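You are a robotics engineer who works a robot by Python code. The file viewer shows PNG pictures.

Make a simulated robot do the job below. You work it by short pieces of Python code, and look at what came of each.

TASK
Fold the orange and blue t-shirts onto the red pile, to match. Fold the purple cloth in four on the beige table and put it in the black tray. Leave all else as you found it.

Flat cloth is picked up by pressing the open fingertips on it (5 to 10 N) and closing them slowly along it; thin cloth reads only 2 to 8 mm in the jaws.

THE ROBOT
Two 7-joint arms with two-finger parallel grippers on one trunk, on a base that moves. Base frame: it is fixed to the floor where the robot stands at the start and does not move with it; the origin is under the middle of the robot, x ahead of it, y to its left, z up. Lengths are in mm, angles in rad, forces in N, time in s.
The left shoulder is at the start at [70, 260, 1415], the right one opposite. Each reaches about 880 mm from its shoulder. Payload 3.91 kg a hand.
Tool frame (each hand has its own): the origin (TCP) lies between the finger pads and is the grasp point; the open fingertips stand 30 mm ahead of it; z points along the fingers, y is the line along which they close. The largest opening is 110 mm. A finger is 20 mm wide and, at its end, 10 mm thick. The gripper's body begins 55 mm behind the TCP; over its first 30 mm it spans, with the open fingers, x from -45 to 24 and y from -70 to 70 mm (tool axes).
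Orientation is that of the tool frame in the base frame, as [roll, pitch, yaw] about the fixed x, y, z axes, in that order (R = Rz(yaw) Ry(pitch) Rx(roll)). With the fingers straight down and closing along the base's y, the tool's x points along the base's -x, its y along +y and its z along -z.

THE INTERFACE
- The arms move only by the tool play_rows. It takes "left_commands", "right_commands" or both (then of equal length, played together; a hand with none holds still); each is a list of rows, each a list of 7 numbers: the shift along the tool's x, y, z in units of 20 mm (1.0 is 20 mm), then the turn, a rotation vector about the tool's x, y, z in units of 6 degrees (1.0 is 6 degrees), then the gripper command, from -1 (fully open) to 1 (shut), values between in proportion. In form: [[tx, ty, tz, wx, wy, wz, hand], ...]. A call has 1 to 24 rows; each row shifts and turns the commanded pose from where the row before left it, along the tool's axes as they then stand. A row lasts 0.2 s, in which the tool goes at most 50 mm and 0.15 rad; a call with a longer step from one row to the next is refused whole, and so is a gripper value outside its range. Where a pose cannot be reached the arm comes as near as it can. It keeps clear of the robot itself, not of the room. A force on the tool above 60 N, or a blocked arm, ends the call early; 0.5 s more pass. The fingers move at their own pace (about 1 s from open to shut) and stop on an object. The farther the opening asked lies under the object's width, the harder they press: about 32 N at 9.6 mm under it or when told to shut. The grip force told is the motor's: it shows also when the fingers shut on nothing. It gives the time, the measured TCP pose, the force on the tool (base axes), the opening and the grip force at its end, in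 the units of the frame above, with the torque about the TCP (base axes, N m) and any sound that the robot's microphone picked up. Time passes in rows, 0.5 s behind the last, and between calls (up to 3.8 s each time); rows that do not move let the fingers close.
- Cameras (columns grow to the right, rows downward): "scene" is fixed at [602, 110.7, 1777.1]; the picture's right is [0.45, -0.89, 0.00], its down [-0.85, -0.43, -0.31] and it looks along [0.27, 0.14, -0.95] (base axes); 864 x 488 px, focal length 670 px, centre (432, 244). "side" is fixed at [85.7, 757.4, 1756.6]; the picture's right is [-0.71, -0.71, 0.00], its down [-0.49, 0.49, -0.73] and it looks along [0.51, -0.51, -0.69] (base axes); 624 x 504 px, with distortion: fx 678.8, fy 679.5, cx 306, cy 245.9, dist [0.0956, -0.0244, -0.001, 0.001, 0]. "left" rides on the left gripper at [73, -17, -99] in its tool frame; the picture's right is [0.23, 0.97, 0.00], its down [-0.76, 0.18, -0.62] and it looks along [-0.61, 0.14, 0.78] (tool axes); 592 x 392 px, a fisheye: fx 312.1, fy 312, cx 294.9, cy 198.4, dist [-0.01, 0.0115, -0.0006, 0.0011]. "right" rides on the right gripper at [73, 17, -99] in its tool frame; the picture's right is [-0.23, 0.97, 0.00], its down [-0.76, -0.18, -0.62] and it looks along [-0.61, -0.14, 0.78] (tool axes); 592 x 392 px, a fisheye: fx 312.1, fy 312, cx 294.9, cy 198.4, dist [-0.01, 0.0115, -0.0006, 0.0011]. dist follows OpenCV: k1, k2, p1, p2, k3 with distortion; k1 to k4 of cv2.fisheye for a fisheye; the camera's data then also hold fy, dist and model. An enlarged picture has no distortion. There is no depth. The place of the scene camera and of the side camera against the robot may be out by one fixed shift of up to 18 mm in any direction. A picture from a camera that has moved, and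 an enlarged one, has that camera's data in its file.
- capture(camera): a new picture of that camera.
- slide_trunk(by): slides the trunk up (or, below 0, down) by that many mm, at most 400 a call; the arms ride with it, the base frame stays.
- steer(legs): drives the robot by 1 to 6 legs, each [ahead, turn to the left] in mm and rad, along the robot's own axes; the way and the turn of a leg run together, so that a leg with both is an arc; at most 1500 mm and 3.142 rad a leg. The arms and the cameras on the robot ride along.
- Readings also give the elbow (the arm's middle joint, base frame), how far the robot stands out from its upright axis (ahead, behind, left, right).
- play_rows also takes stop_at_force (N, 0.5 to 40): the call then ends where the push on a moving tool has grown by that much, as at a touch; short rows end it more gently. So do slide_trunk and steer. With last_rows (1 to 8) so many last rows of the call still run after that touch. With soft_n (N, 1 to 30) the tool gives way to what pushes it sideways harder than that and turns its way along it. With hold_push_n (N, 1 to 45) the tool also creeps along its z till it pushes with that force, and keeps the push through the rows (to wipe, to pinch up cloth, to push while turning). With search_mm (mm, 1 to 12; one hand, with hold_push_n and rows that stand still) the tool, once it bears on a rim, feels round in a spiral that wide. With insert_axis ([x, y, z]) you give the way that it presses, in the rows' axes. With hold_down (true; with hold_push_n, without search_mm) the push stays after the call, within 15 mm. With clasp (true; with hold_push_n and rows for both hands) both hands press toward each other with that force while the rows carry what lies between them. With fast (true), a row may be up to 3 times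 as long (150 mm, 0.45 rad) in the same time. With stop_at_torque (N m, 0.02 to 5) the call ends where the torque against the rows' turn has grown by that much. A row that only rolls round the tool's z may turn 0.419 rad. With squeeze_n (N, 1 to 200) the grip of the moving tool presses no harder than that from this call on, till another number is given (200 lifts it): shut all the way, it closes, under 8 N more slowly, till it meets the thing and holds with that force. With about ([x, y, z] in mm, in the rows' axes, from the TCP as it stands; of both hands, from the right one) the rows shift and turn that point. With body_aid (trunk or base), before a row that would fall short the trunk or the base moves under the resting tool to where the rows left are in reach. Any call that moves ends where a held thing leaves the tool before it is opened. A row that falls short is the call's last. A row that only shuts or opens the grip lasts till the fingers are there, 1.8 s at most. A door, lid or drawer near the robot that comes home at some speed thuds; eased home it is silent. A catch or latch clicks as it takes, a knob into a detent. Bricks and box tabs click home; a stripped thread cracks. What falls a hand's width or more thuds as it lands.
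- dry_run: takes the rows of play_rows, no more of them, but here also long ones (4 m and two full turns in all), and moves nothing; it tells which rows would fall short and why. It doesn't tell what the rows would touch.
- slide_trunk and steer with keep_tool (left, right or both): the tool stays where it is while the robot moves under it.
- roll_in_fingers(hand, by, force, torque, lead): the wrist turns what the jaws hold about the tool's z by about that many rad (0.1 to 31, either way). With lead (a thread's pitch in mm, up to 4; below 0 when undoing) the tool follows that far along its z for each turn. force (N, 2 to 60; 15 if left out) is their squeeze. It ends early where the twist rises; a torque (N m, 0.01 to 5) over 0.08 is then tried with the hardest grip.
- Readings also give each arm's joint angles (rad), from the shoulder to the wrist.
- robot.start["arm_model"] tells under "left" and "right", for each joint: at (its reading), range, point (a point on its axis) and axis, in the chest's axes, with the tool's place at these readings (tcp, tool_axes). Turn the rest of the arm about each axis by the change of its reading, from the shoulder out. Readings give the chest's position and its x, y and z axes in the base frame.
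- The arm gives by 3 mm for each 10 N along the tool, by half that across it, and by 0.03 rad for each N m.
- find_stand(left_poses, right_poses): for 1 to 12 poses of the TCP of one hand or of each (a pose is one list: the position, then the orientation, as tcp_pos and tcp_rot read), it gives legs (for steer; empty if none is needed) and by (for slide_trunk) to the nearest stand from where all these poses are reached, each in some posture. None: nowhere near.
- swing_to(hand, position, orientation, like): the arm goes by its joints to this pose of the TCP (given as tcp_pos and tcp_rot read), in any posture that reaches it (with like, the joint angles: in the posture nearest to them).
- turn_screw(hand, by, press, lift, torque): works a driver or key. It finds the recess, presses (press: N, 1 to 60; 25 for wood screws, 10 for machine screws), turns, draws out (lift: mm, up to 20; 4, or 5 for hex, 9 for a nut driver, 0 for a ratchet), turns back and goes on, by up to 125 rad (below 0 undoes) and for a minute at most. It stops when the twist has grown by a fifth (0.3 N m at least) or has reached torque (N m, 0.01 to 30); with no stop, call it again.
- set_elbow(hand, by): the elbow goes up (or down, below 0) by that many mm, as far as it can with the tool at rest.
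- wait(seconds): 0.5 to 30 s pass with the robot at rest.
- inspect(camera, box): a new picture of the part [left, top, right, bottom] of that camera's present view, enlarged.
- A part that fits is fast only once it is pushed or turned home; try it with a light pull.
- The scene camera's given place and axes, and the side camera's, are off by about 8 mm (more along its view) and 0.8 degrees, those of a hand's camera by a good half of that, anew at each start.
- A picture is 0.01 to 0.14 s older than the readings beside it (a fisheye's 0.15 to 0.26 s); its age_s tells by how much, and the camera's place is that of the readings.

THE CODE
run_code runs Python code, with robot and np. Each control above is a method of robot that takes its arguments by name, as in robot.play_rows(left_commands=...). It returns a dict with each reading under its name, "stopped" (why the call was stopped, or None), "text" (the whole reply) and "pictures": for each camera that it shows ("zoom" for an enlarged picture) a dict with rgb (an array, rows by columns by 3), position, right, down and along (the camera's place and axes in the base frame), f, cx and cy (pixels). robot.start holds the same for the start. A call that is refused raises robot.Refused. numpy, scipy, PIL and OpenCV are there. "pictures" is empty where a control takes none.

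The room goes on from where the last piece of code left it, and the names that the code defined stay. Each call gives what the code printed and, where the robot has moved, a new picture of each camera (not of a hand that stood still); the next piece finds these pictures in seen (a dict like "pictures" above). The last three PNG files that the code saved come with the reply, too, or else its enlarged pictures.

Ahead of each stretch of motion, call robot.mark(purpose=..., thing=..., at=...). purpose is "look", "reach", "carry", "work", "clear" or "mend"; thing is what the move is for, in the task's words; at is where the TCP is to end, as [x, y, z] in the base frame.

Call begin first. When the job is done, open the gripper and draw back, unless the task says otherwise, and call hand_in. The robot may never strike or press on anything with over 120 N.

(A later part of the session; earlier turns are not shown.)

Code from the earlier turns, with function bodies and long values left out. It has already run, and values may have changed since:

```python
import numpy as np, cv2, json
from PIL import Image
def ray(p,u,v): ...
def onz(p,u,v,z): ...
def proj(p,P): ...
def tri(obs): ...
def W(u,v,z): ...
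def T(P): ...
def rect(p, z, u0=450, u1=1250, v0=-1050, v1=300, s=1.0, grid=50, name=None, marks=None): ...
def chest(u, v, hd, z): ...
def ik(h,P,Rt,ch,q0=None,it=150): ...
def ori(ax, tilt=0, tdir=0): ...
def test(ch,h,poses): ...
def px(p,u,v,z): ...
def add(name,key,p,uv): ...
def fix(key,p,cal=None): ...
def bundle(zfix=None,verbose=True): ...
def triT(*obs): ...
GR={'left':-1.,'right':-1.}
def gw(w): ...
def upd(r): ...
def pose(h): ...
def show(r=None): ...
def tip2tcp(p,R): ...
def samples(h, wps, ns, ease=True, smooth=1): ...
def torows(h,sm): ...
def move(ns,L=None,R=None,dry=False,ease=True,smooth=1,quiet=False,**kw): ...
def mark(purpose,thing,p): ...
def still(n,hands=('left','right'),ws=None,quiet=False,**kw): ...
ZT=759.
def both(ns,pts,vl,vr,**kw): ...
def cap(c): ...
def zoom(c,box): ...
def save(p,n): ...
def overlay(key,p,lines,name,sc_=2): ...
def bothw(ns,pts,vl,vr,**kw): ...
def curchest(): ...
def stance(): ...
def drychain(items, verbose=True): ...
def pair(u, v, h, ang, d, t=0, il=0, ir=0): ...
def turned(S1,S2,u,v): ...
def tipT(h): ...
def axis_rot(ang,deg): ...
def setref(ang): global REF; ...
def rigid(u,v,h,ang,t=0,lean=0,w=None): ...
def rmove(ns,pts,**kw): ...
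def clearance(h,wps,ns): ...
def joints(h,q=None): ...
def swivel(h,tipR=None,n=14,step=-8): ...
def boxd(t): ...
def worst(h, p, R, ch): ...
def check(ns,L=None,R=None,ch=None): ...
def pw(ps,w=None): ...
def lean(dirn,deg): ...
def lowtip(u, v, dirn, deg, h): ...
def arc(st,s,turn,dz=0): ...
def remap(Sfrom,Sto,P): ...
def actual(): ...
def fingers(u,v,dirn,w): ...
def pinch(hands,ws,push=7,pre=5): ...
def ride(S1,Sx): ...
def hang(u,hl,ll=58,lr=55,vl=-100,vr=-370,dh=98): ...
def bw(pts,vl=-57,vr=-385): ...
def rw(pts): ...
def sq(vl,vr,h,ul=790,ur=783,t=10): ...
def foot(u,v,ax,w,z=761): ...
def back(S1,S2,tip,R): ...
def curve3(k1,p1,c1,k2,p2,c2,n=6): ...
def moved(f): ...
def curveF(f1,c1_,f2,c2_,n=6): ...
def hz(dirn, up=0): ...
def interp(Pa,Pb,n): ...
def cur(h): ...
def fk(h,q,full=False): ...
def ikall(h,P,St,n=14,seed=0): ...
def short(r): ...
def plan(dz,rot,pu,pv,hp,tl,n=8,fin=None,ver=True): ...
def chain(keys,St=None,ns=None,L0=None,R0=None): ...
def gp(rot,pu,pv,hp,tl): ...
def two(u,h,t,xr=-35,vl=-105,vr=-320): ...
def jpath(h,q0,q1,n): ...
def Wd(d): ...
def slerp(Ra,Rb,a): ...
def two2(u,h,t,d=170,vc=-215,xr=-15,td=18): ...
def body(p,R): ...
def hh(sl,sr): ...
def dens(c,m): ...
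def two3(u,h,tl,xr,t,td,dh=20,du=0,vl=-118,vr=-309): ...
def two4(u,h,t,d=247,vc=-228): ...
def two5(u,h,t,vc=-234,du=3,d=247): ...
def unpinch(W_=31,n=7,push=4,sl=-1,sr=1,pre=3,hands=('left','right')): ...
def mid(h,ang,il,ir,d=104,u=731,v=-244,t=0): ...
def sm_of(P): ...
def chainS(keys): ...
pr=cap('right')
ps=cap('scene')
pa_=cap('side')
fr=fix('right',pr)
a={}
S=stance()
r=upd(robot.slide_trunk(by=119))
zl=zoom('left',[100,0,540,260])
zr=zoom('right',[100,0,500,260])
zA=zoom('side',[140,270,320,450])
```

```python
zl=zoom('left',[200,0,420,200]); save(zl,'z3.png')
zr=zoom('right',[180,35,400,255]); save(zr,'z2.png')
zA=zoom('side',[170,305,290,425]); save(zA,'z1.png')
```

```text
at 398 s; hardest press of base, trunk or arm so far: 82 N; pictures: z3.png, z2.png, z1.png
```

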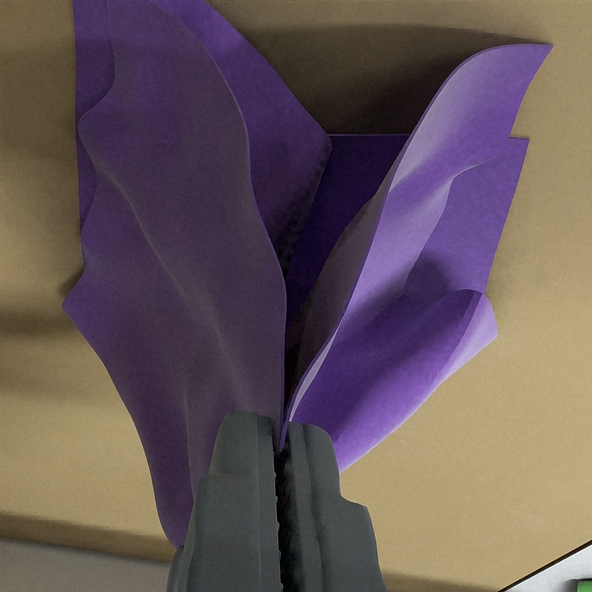

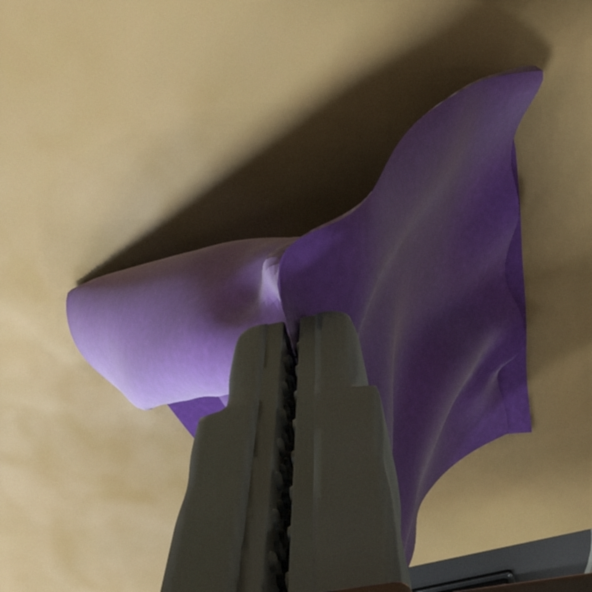

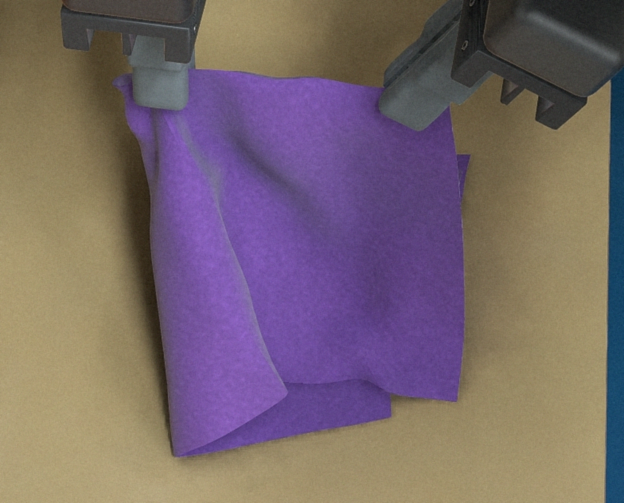

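```python
S=stance();print(S, tipT('left'),tipT('right'))
def rg(u,v,h,ang,t=0,dl=0,dr=0,d=95):
    # ridge centre, direction L->R; leans relative to the grips as pinched (35,-5)
    P=pair(u,v,h,ang,d,t,35+dl,-5+dr);return (tuple(np.array(P[0][0])+[0,0,5]),P[0][1]),P[1]
print(np.round(rg(735,-243,118,-5.7)[0][0]),np.round(rg(735,-243,118,-5.7)[1][0]))
chain([rg(722,-243,160,-8)],ns=[3])
for keys in([rg(730,-240,160,-35,8),rg(740,-235,165,-90,10,-10,10),rg(680,-200,165,-135,0,-18,18),rg(650,-160,160,-180,0,-22,22),rg(650,-310,10,-180,0,-22,22)],
            [rg(730,-240,160,-35,8),rg(740,-235,165,-90,10,-10,10),rg(680,-200,165,-135,0,-25,25),rg(660,-230,160,-180,0,-35,35),rg(660,-90,10,-180,0,-35,35)],
            [rg(730,-240,160,-35,8),rg(740,-235,165,-90,10,-10,10),rg(700,-150,165,-140,0,-20,20),rg(690,-280,10,-140,0,-20,20)]):
    chain(keys,ns=[3,5,4,4,4][:len(keys)])
```

```text
(np.float64(151.4), np.float64(-188.3), np.float64(-0.2), np.float64(1423.0)) [ 687.73436493 -238.48264674  881.15914337] [ 781.9459285  -248.30862619  876.92413178]
[ 688. -238.  882.] [ 782. -248.  877.]
every row is in reach
     [302, 262, 256, 166] [274, 74, 72, 213]
left hand would fall short: row 18, 19, 20 (row 18: the arm would meet the robot's body; short by 40.0 mm and 0.0 rad; no clear posture reaches the la
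     [298, 67, 105, 89] [155, 80, 79, 77]
every row is in reach
     [298, 96, 114, 100] [153, 80, 79, 50]
left hand would fall short: row 14, 15, 16 (row 14: the arm is stretched; short by 5.0 mm and 0.0 rad; the last pose is in reach with the trunk moved 
     [298, 48, 91, 86] [159, 80, 79, 81]
at 398 s; hardest press of base, trunk or arm so far: 82 N; pictures: scene, side
```

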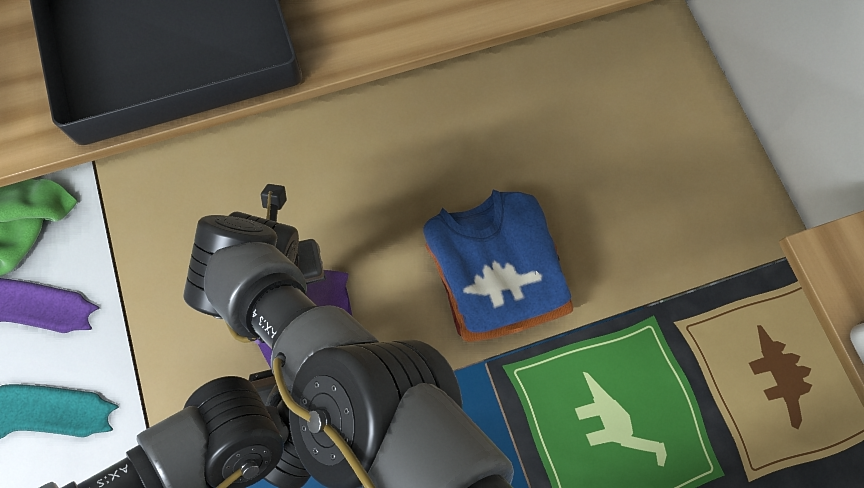

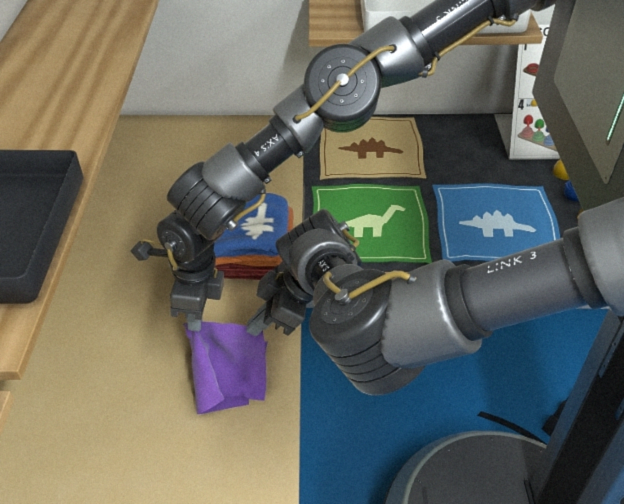

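```python
Lw,Rw=pw([rg(722,-240,180,-12,4)])
check(5,Lw,Rw);d=move(5,Lw,Rw,dry=True)
mark('mend','purple cloth',(715,-240,ZT+210))
if 'every row' in d['text']:
    r=move(5,Lw,Rw);actual()
zl=zoom('left',[200,0,420,200]); save(zl,'z3.png')
zr=zoom('right',[180,35,400,255]); save(zr,'z2.png')
zA=zoom('side',[170,280,300,420]); save(zA,'z1.png')
```

```text
left worst-case elbow 300 (row 5 ) j5 260 (row 1 ) hand 248 (row 5 ) body over table 161
right worst-case elbow 253 (row 5 ) j5 72 (row 1 ) hand 70 (row 3 ) body over table 207
left max step 16.8 0.039
right max step 16.6 0.039
every row is in reach
t 399.7 stopped None
  left tcp [ 658.7 -227.8  969.9] tip [ 676.  -229.7  945.5] z [ 0.58 -0.06 -0.81] x [-0.79  0.21 -0.58] F [-0.1  0.3  0.1] w 2.1 gf 10.7 q [0.98, 0.01, -1.54, 1.47, -1.16, -1.18, 2.48] elb [ 536.   44. 1212.]
  right tcp [ 766.1 -251.7  969.7] tip [ 769.1 -250.1  939.9] z [ 0.1   0.05 -0.99] x [ 0.97 -0.21  0.09] F [-0.5 -0.9  0.9] w 1.9 gf 32.2 q [1.36, -0.01, -1.98, 0.9, -1.02, 0.03, -0.38] elb [ 588. -416. 1334.]
   ["left joints allow a turn about the tool's z of: [6.283, -3.142]", "right joints allow a turn about the tool's z of: [6.109, -2.967]", 'hardest press of base, trunk or arm so far: 82 N', 'stops so far: 2']
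{'left': [('elb', 399, 'shelfW'), ('j5', 354, 'tray'), ('j6', 387, 'shelf')], 'right': [('elb', 398, 'tray'), ('j5', 216, 'tray'), ('j6', 191, 'tray')]}
at 401 s; hardest press of base, trunk or arm so far: 82 N; pictures: scene, right, left, side, z3.png, z2.png, z1.png
```

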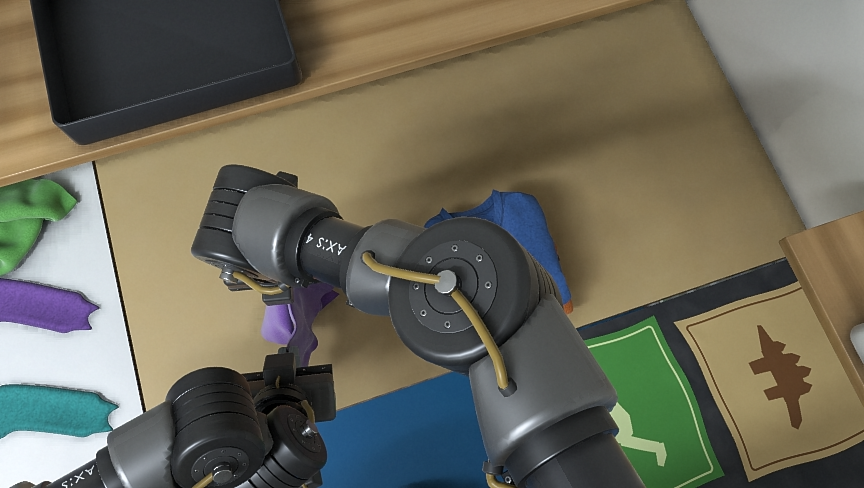

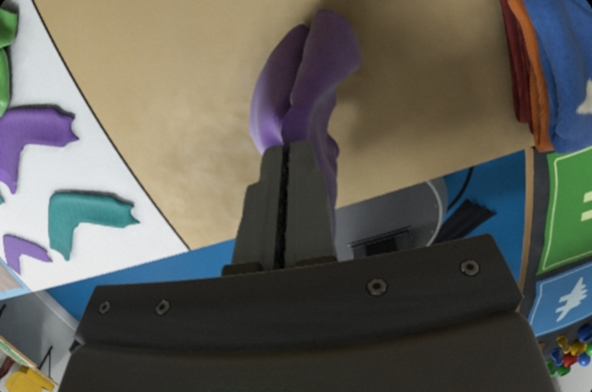

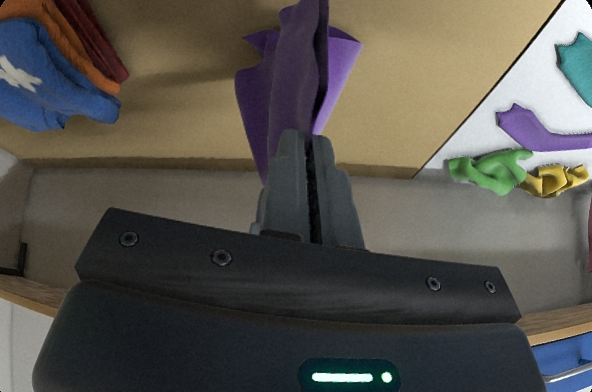

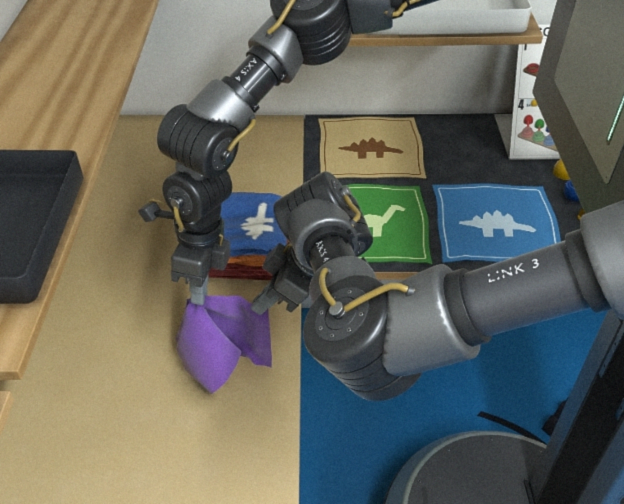

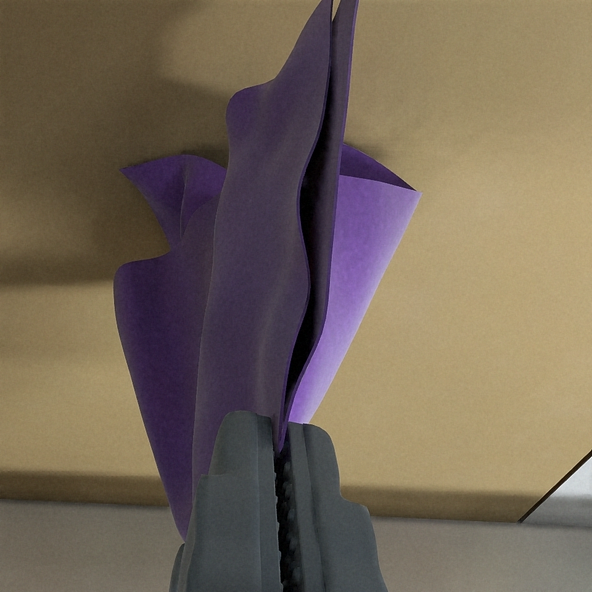

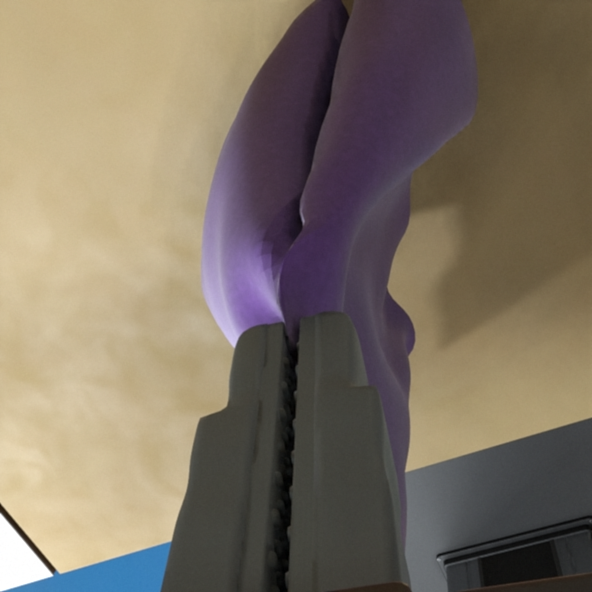

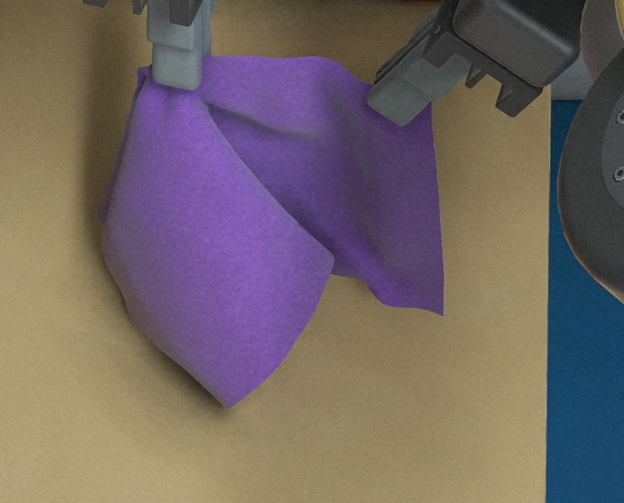

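```python
L0,R0=cur('left'),cur('right')
for (lu,lv,lh,lx,lt,ltd) in[(740,-170,390,-115,30,-25),(740,-170,390,-125,35,-10),(750,-160,390,-115,25,-25),(740,-190,390,-135,35,0)]:
    Le=((lu,lv,ZT+lh),ori(lx,lt,ltd));Re=((690,-330,ZT+250),hz(65))
    Lw=[(L0[0],L0[1],None),(tuple(np.array(L0[0])*.6+np.array(Le[0])*.4),slerp(L0[1],Le[1],.35),None),(Le[0],Le[1],None)]
    Rw=[((772,-254,ZT+192),R0[1],28),((760,-370,ZT+235),slerp(R0[1],Re[1],.4),40),(Re[0],Re[1],40)]
    ns=[3,8,13];print((lu,lv,lh,lx,lt,ltd))
    check(ns,Lw,Rw);d=move(ns,Lw,Rw,dry=True);print(min(hh(samples('left',Lw,ns),samples('right',Rw,ns))))
```

```text
(740, -170, 390, -115, 30, -25)
left worst-case elbow 298 (row 6 ) j5 232 (row 22 ) hand 183 (row 19 ) body over table 215
right worst-case elbow 51 (row 24 ) j5 90 (row 4 ) hand 63 (row 5 ) body over table 142
left max step 11.3 0.076
right max step 17.5 0.111
left hand would fall short: row 10, 11, 12, 13, 14, 15, 16, 17, 18, 19, 20, 21, 22, 23, 24 (row 10: joint 5, 7 at its end (1 is at the shoulder); short by 12.0 mm and 0.07 rad; another posture of the arm reaches the last pose; with body_aid the robot looks for a place from which the rows are in reach)
26
(740, -170, 390, -125, 35, -10)
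left worst-case elbow 298 (row 6 ) j5 249 (row 13 ) hand 199 (row 19 ) body over table 215
right worst-case elbow 51 (row 24 ) j5 90 (row 4 ) hand 63 (row 5 ) body over table 142
left max step 11.1 0.064
right max step 17.5 0.111
left hand would fall short: row 10, 11, 12, 13, 14, 15, 16, 17, 18, 19, 20, 21, 22, 23 (row 10: joint 5, 7 at its end (1 is at the shoulder); short by 12.0 mm and 0.052 rad; another posture of the arm reaches the last pose; with body_aid the robot looks for a place from which the rows are in reach)
26
(750, -160, 390, -115, 25, -25)
left worst-case elbow 298 (row 6 ) j5 216 (row 22 ) hand 168 (row 20 ) body over table 215
right worst-case elbow 51 (row 24 ) j5 90 (row 4 ) hand 63 (row 5 ) body over table 142
left max step 11.6 0.075
right max step 17.5 0.111
left hand would fall short: row 9, 10, 11, 12, 13, 14, 15, 16, 17, 18, 19, 20, 21, 22, 23, 24 (row 9: joint 5, 7 at its end (1 is at the shoulder); short by 5.0 mm and 0.017 rad; another posture of the arm reaches the last pose; with body_aid the robot looks for a place from which the rows are in reach)
26
(740, -190, 390, -135, 35, 0)
left worst-case elbow 298 (row 7 ) j5 249 (row 12 ) hand 202 (row 19 ) body over table 215
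right worst-case elbow 51 (row 24 ) j5 90 (row 4 ) hand 63 (row 5 ) body over table 142
left max step 10.8 0.053
right max step 17.5 0.111
left hand would fall short: row 10, 11, 12, 13, 14, 15, 16, 17, 18, 19, 20, 21, 22, 23 (row 10: joint 5, 7 at its end (1 is at the shoulder); short by 12.0 mm and 0.052 rad; the last pose is in reach with the trunk moved by -100.0 mm; with body_aid the robot looks for a place from which the rows are in reach)
26
at 401 s; hardest press of base, trunk or arm so far: 82 N; pictures: scene, side
```

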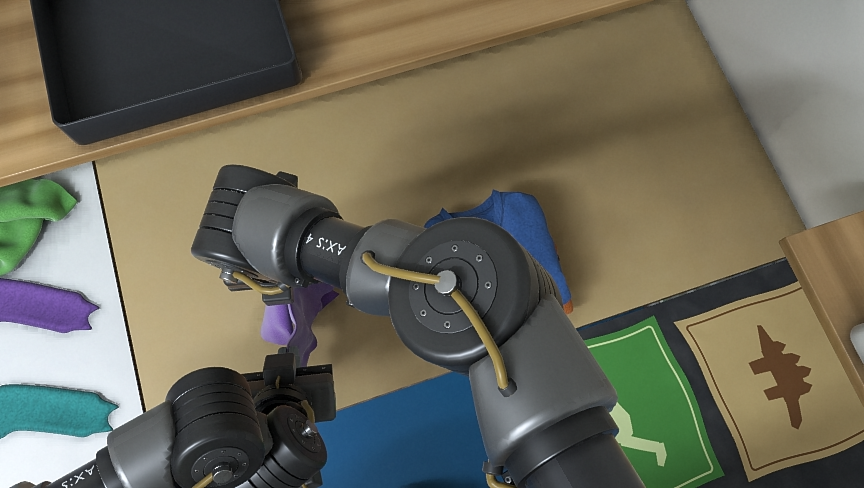

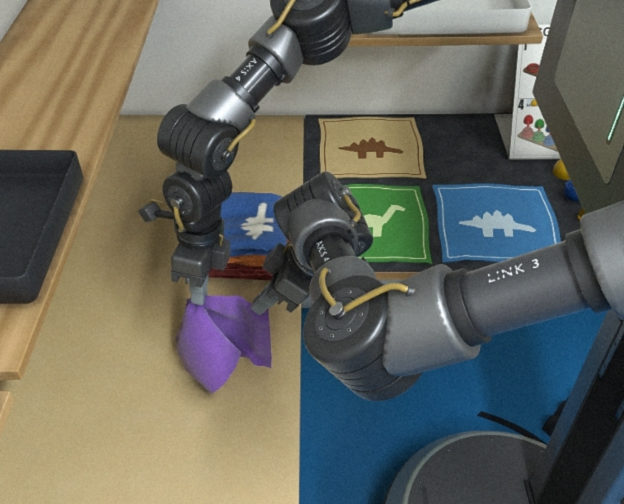

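```python
S=stance()
o,d=ray(fix('side',zA),443,316);o=T(o);d=T(d);print([(o+d*(v-o[1])/d[1]).round().tolist() for v in(-215,-228,-240)])
def edge(u,h,t=65,vc=-215,d=105,l=16): return pair(u,vc,h,-90,d,t,l,l)
for dz in(0,-120):
    St=(S[0],S[1],S[2],S[3]+dz);print('dz',dz)
    for keys in([rg(655,-185,165,0,0),rg(655,-225,125,0,8),rg(655,-340,14,0,25)],[rg(655,-265,165,0,0),rg(655,-225,125,0,-8),rg(655,-110,14,0,-25)]):
        chain(keys,St=St,ns=[4,2,6],L0=cur('left'),R0=cur('right'))
    for t in(55,65,75):
        print(' edge',t,end=' ')
        chain([rg(655,-200,120,0,0),pair(600,-215,100,-45,130,30,25,5),edge(570,20,t),edge(610,3,t),edge(640,150,45),edge(600,290,45)],St=St,ns=[2,5,5,1,3,4],L0=cur('left'),R0=cur('right'))
```

```text
[[661.0, -215.0, 801.0], [663.0, -228.0, 783.0], [664.0, -240.0, 766.0]]
dz 0
left hand would fall short: row 9, 10, 11, 12 (row 9: the arm would meet the robot's body; short by 9.0 mm and 0.017 rad; no clear posture reaches the
     [300, 260, 269, 40] [163, 106, 86, 58]
right hand would fall short: row 9, 10, 11, 12 (row 9: the arm would meet the robot's body; short by 25.0 mm and 0.035 rad; no clear posture reaches t
     [302, 286, 269, 40] [210, 106, 86, 58]
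 edge 55 every row is in reach
     [298, 289, 293, -11] [87, 117, 107, -11]
 edge 65 every row is in reach
     [298, 289, 293, -29] [87, 117, 107, -29]
 edge 75 every row is in reach
     [298, 289, 293, -45] [87, 117, 107, -45]
dz -120
left hand would fall short: row 10, 11, 12 (row 10: the arm would meet the robot's body; short by 10.0 mm and 0.017 rad; no clear posture reaches the 
     [272, 271, 269, 40] [83, 106, 86, 58]
right hand would fall short: row 9, 10, 11, 12 (row 9: joint 2 at its end (1 is at the shoulder); short by 14.0 mm and 0.017 rad; no clear posture rea
     [272, 286, 269, 40] [173, 106, 86, 58]
 edge 55 left hand would fall short: row 13, 14, 15 (row 13: joint 3 at its end (1 is at the shoulder); short by 38.0 mm and 0.0 rad; another posture of the ar | right hand would fall short: row 17 (row 17: the arm would meet the robot's body; short by 6.0 mm and 0.0 rad; another posture of the arm reaches the 
     [272, 306, 293, -11] [67, 117, 107, -11]
 edge 65 left hand would fall short: row 13, 14 (row 13: joint 3, 5 at its end (1 is at the shoulder); short by 17.0 mm and 0.0 rad; another posture of the arm
     [272, 306, 293, -29] [65, 117, 107, -29]
 edge 75 left hand would fall short: row 13 (row 13: joint 3, 5 at its end (1 is at the shoulder); short by 6.0 mm and 0.0 rad; another posture of the arm reac | right hand would fall short: row 18 (row 18: the arm would meet the robot's body; short by 11.0 mm and 0.0 rad; another posture of the arm reaches the
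     [272, 306, 293, -45] [63, 117, 107, -45]
at 401 s; hardest press of base, trunk or arm so far: 82 N; pictures: scene, side
```

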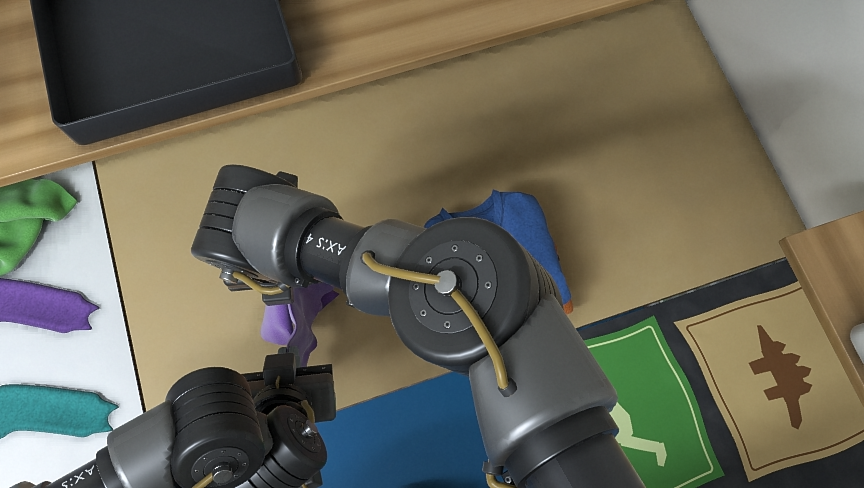

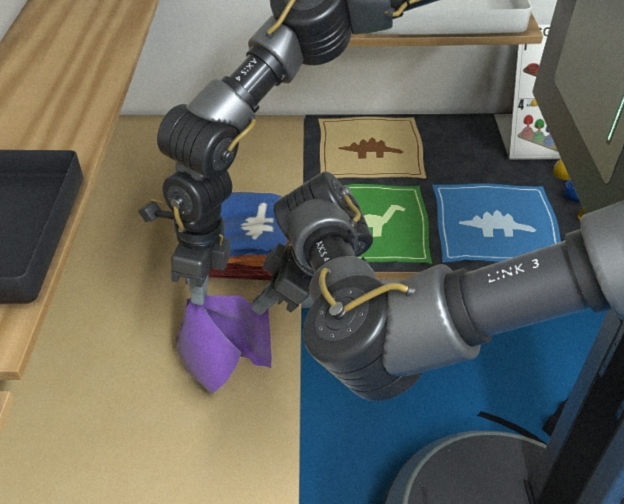

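```python
for v0,v1 in((-160,-310),(-130,-280),(-185,-335),(-300,-150),(-330,-180)):
  for t in(0,10,-10):
    s=np.sign(v0-v1);print(v0,v1,t,end=' ')
    chain([rg(653,v0,165,0,0),rg(653,v0-s*40,125,0,s*t/3),rg(653,v1,14,0,s*t)],ns=[4,2,6])
```

```text
-160 -310 0 left hand would fall short: row 12 (row 12: the arm would meet the robot's body; short by 17.0 mm and 0.0 rad; the last pose is in reach with the trun
     [299, 287, 269, 48] [231, 106, 87, 95]
-160 -310 10 left hand would fall short: row 11, 12 (row 11: the arm would meet the robot's body; short by 20.0 mm and 0.017 rad; the last pose is in reach with th
     [299, 287, 269, 47] [204, 106, 87, 81]
-160 -310 -10 every row is in reach
     [299, 287, 269, 47] [262, 106, 87, 81]
-130 -280 0 every row is in reach
     [298, 287, 269, 48] [258, 106, 87, 95]
-130 -280 10 left hand would fall short: row 12 (row 12: the arm would meet the robot's body; short by 22.0 mm and 0.017 rad; the last pose is in reach with the tr
     [298, 287, 269, 47] [227, 106, 87, 81]
-130 -280 -10 every row is in reach
     [298, 287, 269, 47] [269, 106, 87, 81]
-185 -335 0 left hand would fall short: row 11, 12 (row 11: the arm would meet the robot's body; short by 13.0 mm and 0.0 rad; the last pose is in reach with the 
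     [300, 287, 269, 48] [211, 106, 87, 95]
-185 -335 10 left hand would fall short: row 10, 11, 12 (row 10: the arm would meet the robot's body; short by 14.0 mm and 0.017 rad; the last pose is in reach wit
     [300, 287, 269, 47] [186, 106, 87, 81]
-185 -335 -10 left hand would fall short: row 12 (row 12: the arm would meet the robot's body; short by 10.0 mm and 0.0 rad; the last pose is in reach with the trun
     [300, 287, 269, 47] [243, 106, 87, 81]
-300 -150 0 right hand would fall short: row 11, 12 (row 11: the arm would meet the robot's body; short by 8.0 mm and 0.0 rad; the last pose is in reach with the 
     [304, 287, 269, 48] [181, 106, 87, 95]
-300 -150 10 right hand would fall short: row 10, 11, 12 (row 10: the arm would meet the robot's body; short by 24.0 mm and 0.017 rad; the last pose is in reach wi
     [304, 287, 269, 47] [181, 106, 87, 81]
-300 -150 -10 right hand would fall short: row 12 (row 12: the arm would meet the robot's body; short by 16.0 mm and 0.017 rad; the last pose is in reach with the t
     [304, 287, 269, 47] [181, 106, 87, 81]
-330 -180 0 right hand would fall short: row 12 (row 12: the arm would meet the robot's body; short by 7.0 mm and 0.0 rad; the last pose is in reach with the trun
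     [305, 287, 269, 48] [160, 106, 87, 95]
-330 -180 10 right hand would fall short: row 11, 12 (row 11: the arm would meet the robot's body; short by 17.0 mm and 0.017 rad; the last pose is in reach with t
     [305, 287, 269, 47] [160, 106, 87, 81]
-330 -180 -10 every row is in reach
     [305, 287, 269, 47] [160, 106, 87, 81]
at 401 s; hardest press of base, trunk or arm so far: 82 N; pictures: scene, side
```

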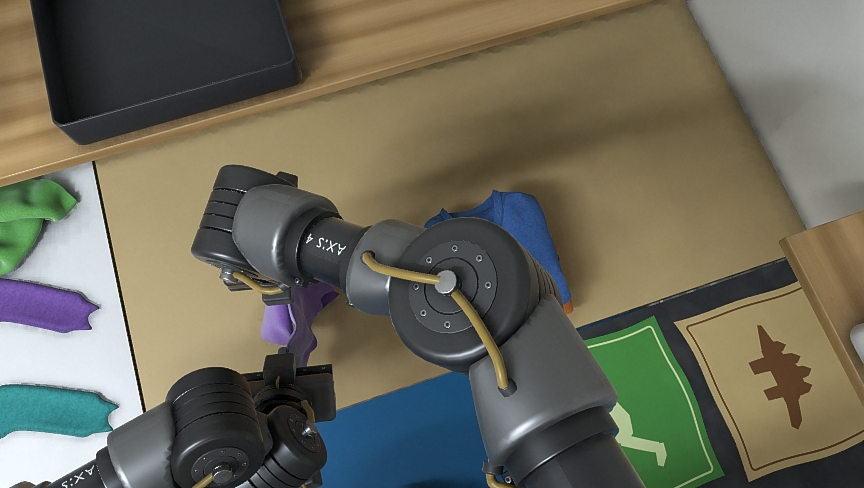

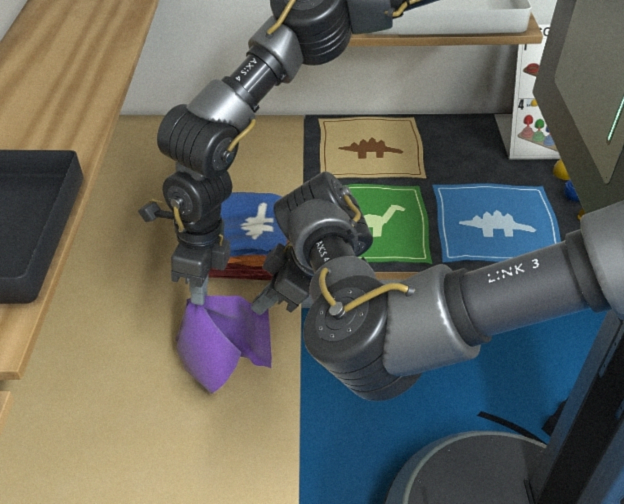

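```python
ks=[rg(655,-128,160,0,0,5),rg(654,-172,122,0,0,6),rg(654,-282,14,0,0,8)]
Lw,Rw=pw(ks);ns=[7,3,8]
check(ns,Lw,Rw);d=move(ns,Lw,Rw,dry=True);print(min(hh(samples('left',Lw,ns),samples('right',Rw,ns))))
mark('mend','purple cloth',(640,-282,ZT+42))
if 'every row' in d['text']:
    r=move(ns,Lw,Rw);actual()
    zA=zoom('side',[190,300,340,450]); save(zA,'z1.png')
    zC=zoom('scene',[200,280,440,460])
    rect(fix('scene',zC),763,560,840,-380,-80,3,20,'rect.png');
    zl=zoom('left',[230,0,560,220]); save(zl,'z3.png')
```

```text
left worst-case elbow 298 (row 7 ) j5 274 (row 1 ) hand 255 (row 1 ) body over table 29
right worst-case elbow 257 (row 18 ) j5 98 (row 1 ) hand 76 (row 1 ) body over table 95
left max step 21.2 0.037
right max step 22.5 0.035
every row is in reach
26
t 404.9 stopped None
  left tcp [ 585.2 -283.   799.2] tip [ 605.6 -283.   777.2] z [ 0.68 -0.   -0.73] x [-0.73  0.   -0.68] F [ 0.5  0.1 -0.5] w 2.1 gf 10.9 q [0.73, -0.26, -2.11, 0.91, -0.28, -1.13, 2.34] elb [ 449.  -53. 1145.]
  right tcp [ 698.  -282.8  803.7] tip [ 700.5 -282.7  773.8] z [ 0.08  0.   -1.  ] x [ 1.   -0.    0.08] F [-0.5 -0.8  2.2] w 1.9 gf 31.4 q [1.06, -0.08, -2.2, 0.67, -0.77, 0.01, -0.63] elb [ 540. -395. 1225.]
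   ["left joints allow a turn about the tool's z of: [0.0, -1.222]", "right joints allow a turn about the tool's z of: [5.934, -2.618]", 'hardest press of base, trunk or arm so far: 82 N', 'stops so far: 2']
{'left': [('elb', 488, 'shelf'), ('j5', 474, 'shelf'), ('j6', 501, 'shelf')], 'right': [('elb', 407, 'tray'), ('j5', 261, 'shelf'), ('j6', 269, 'shelf')]}
at 405 s; hardest press of base, trunk or arm so far: 82 N; pictures: scene, right, left, side, z1.png, rect.png, z3.png
```

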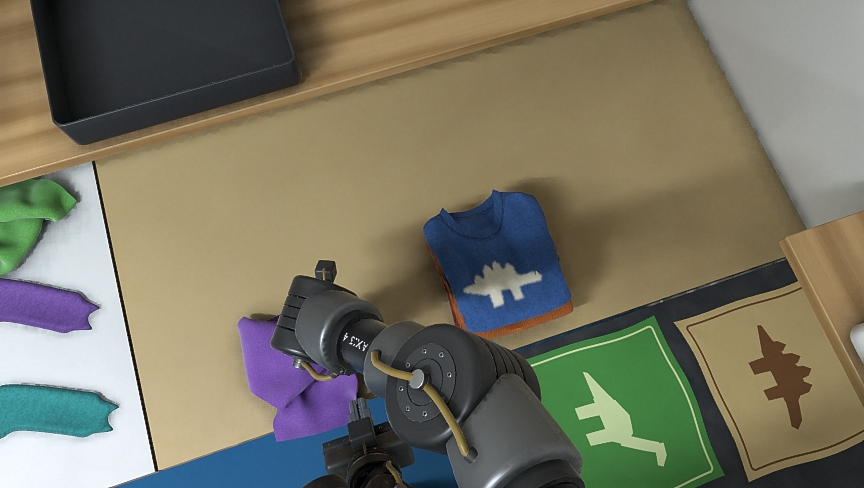

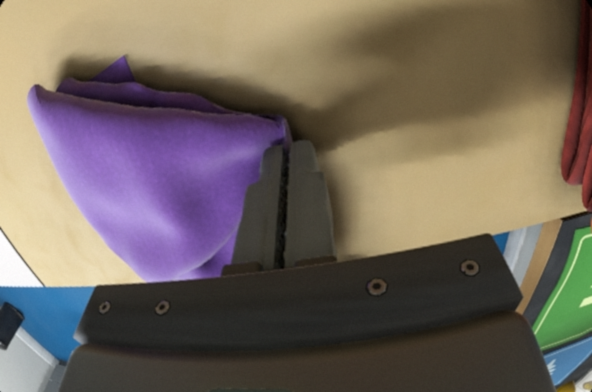

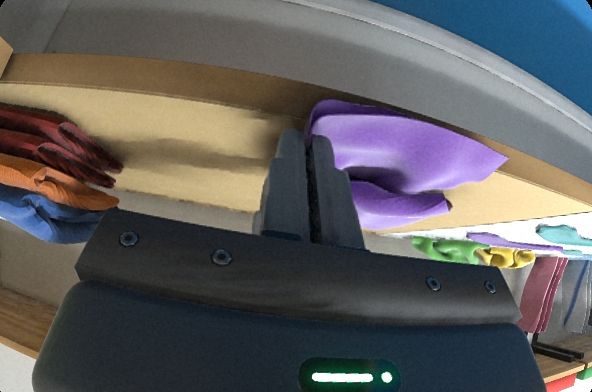

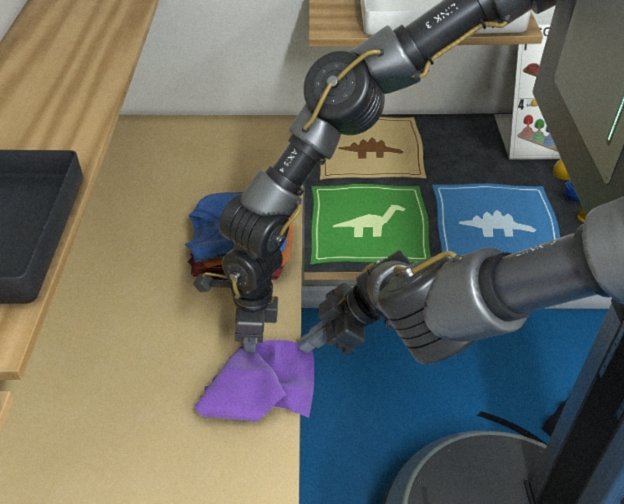

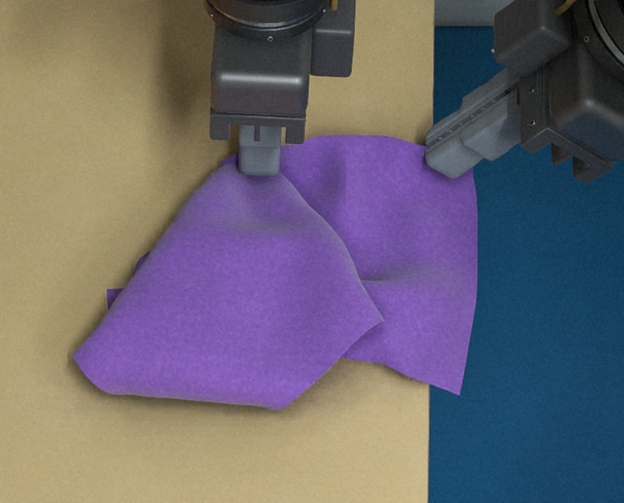

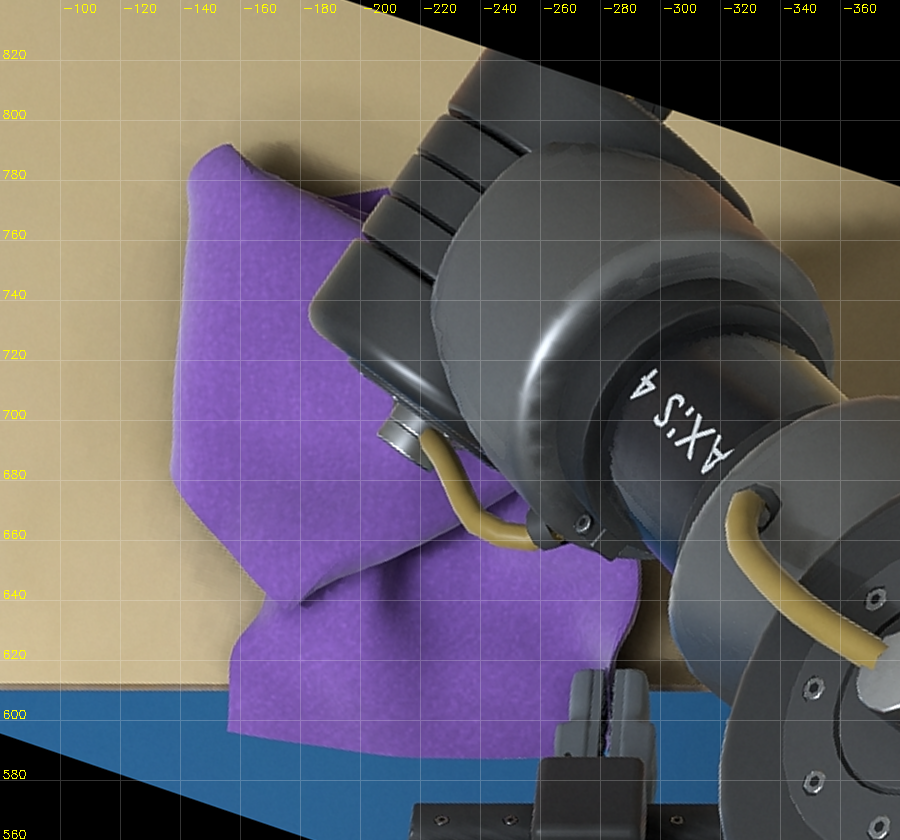

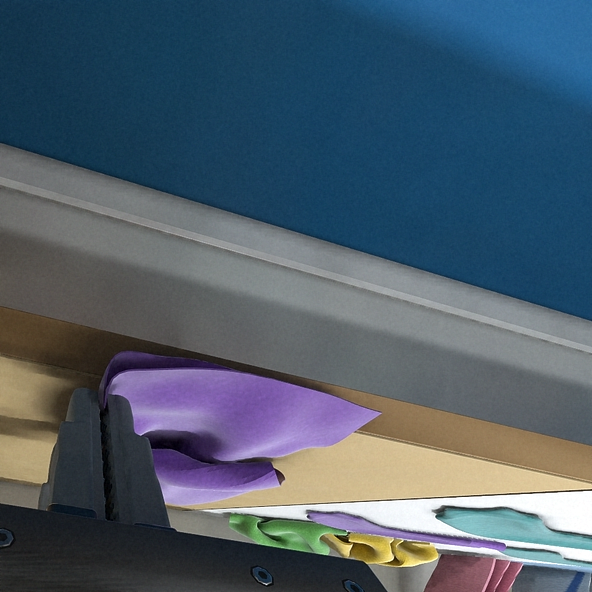

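```python
zl=zoom('left',[400,105,520,200]); save(zl,'z1.png')
zl2=zoom('left',[295,85,420,180]); save(zl2,'z2.png')
zC=zoom('scene',[255,395,345,455]); save(zC,'z3.png')
```

```text
at 405 s; hardest press of base, trunk or arm so far: 82 N; pictures: z1.png, z2.png, z3.png
```

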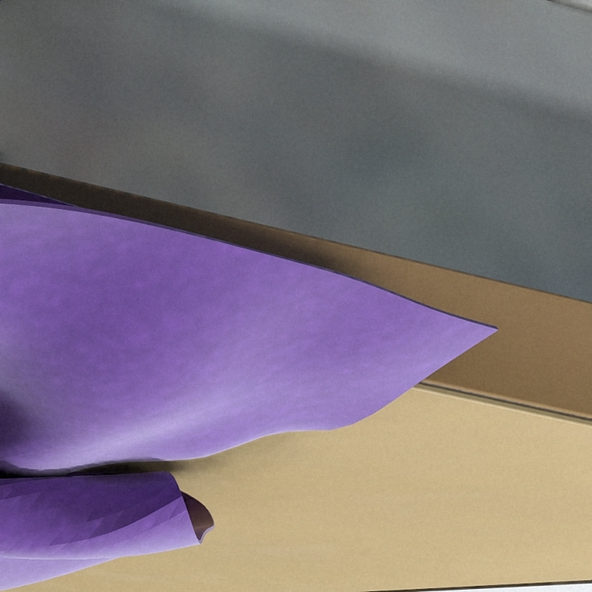

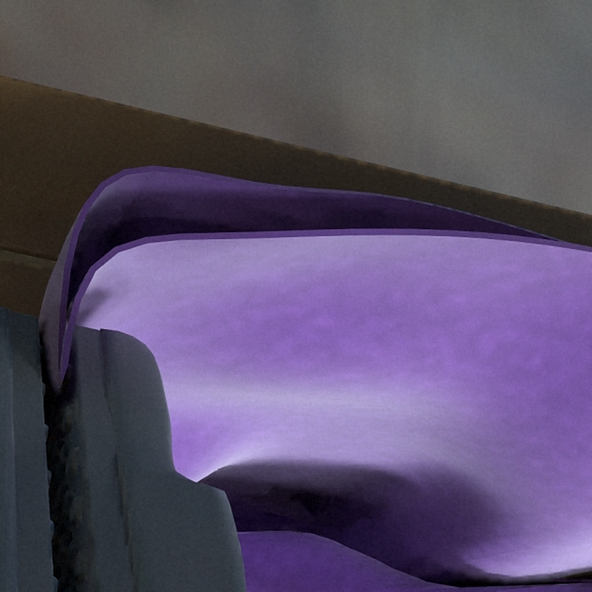

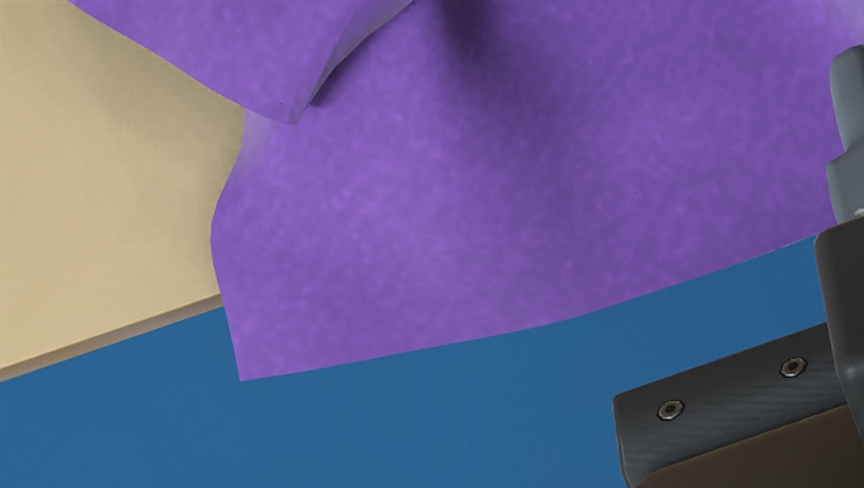

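```python
L0,R0=cur('left'),cur('right')
EL,ER=edge(560,22,68,vc=-222,d=112)
Lw=[((604,-294,ZT+12),L0[1],None),((604,-296,ZT+14),L0[1],28),((580,-296,ZT+50),L0[1],30),((545,-215,ZT+70),slerp(L0[1],EL[1],.5),36),(EL[0],EL[1],36)]
Rw=[((700,-284,ZT+12),R0[1],None),((700,-285,ZT+16),R0[1],28),((697,-287,ZT+62),R0[1],30),((640,-330,ZT+100),slerp(R0[1],ER[1],.45),36),(ER[0],ER[1],36)]
ns=[2,3,3,8,8]
check(ns,Lw,Rw);d=move(ns,Lw,Rw,dry=True);print(hh(samples('left',Lw,ns),samples('right',Rw,ns)))
def lowpts(sm):
    o=[]
    for p,R,g in sm:
        B=np.array([T(x) for x in body(p,R)]);m=B[:,0]>600
        o.append(round((B[m,2]-ZT).min()) if m.any() else None)
    return o
print(lowpts(samples('left',Lw,ns)));print(lowpts(samples('right',Rw,ns)))
```

```text
left worst-case elbow 384 (row 13 ) j5 362 (row 1 ) hand 401 (row 1 ) body over table -15
right worst-case elbow 69 (row 17 ) j5 146 (row 7 ) hand 183 (row 8 ) body over table -15
left max step 14.4 0.116
right max step 19.5 0.13
left hand would fall short: row 1, 2, 19, 20, 21, 22, 23, 24 (row 1: the arm would meet the robot's body; short by 5.0 mm and 0.0 rad; another posture of the arm reaches the last pose; with body_aid the robot looks for a place from which the rows are in reach)
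[40, 41, 42, 42, 44, 50, 57, 62, 61, 60, 62, 66, 70, 75, 82, 87, 82, 73, 65, 58, 51, 47, 44, 44]
[16, 13, 13, 13, 16, None, None, None, None, None, None, None, None, None, None, None, None, None, None, None, None, None, None, None]
[14, 13, 13, 15, 19, 31, 47, 60, 67, 72, 76, 81, 86, 90, 95, 97, 89, 79, 68, None, None, None, None, None]
at 405 s; hardest press of base, trunk or arm so far: 82 N; pictures: scene, side
```

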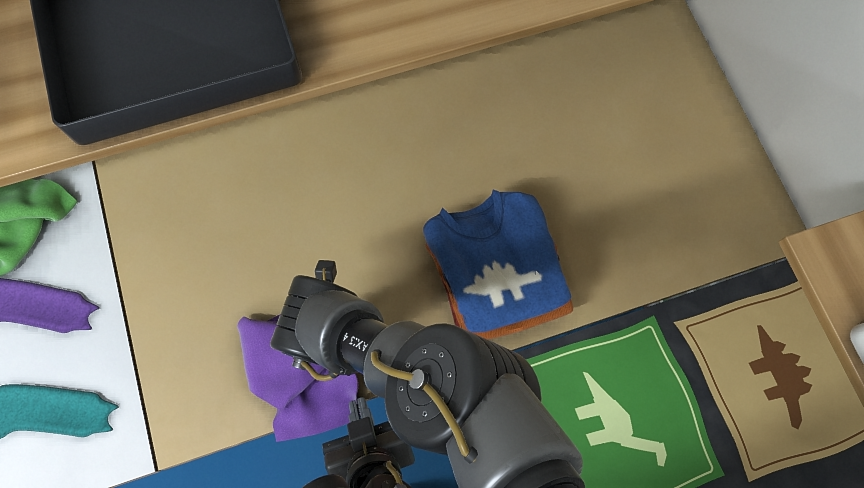

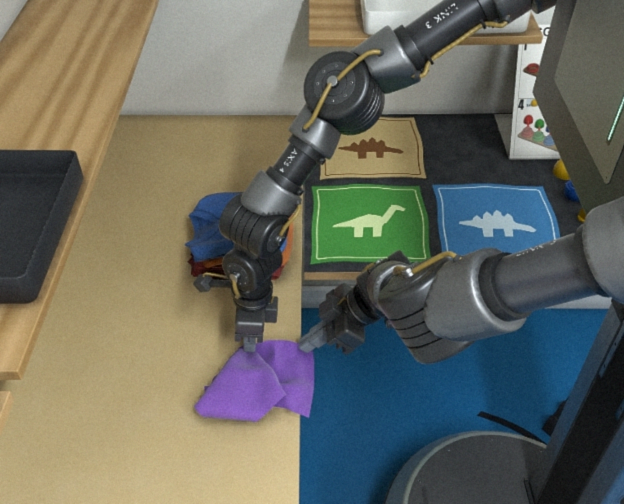

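```python
show()
```

```text
t 404.9 stopped None
  left tcp [ 585.2 -283.   799.2] tip [ 605.6 -283.   777.2] z [ 0.68 -0.   -0.73] x [-0.73  0.   -0.68] F [ 0.5  0.1 -0.5] w 2.1 gf 10.9 q [0.73, -0.26, -2.11, 0.91, -0.28, -1.13, 2.34] elb [ 449.  -53. 1145.]
  right tcp [ 698.  -282.8  803.7] tip [ 700.5 -282.7  773.8] z [ 0.08  0.   -1.  ] x [ 1.   -0.    0.08] F [-0.5 -0.8  2.2] w 1.9 gf 31.4 q [1.06, -0.08, -2.2, 0.67, -0.77, 0.01, -0.63] elb [ 540. -395. 1225.]
   ["left joints allow a turn about the tool's z of: [0.0, -1.222]", "right joints allow a turn about the tool's z of: [5.934, -2.618]", 'hardest press of base, trunk or arm so far: 82 N', 'stops so far: 2']
at 405 s; hardest press of base, trunk or arm so far: 82 N; pictures: none, as the robot has not moved
```

```python
ps=cap('scene');pd=cap('side');pl=cap('left');pr=cap('right')
Image.fromarray(np.hstack([ps['rgb'],pd['rgb'][:488]])).save('a.png')
Image.fromarray(np.hstack([pl['rgb'],pr['rgb']])).resize((1776,588),Image.LANCZOS).save('b.png')
z=zoom('side',[200,150,400,330]);Image.fromarray(z['rgb']).save('c.png')
```

```text
at 405 s; hardest press of base, trunk or arm so far: 82 N; pictures: a.png, b.png, c.png
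```

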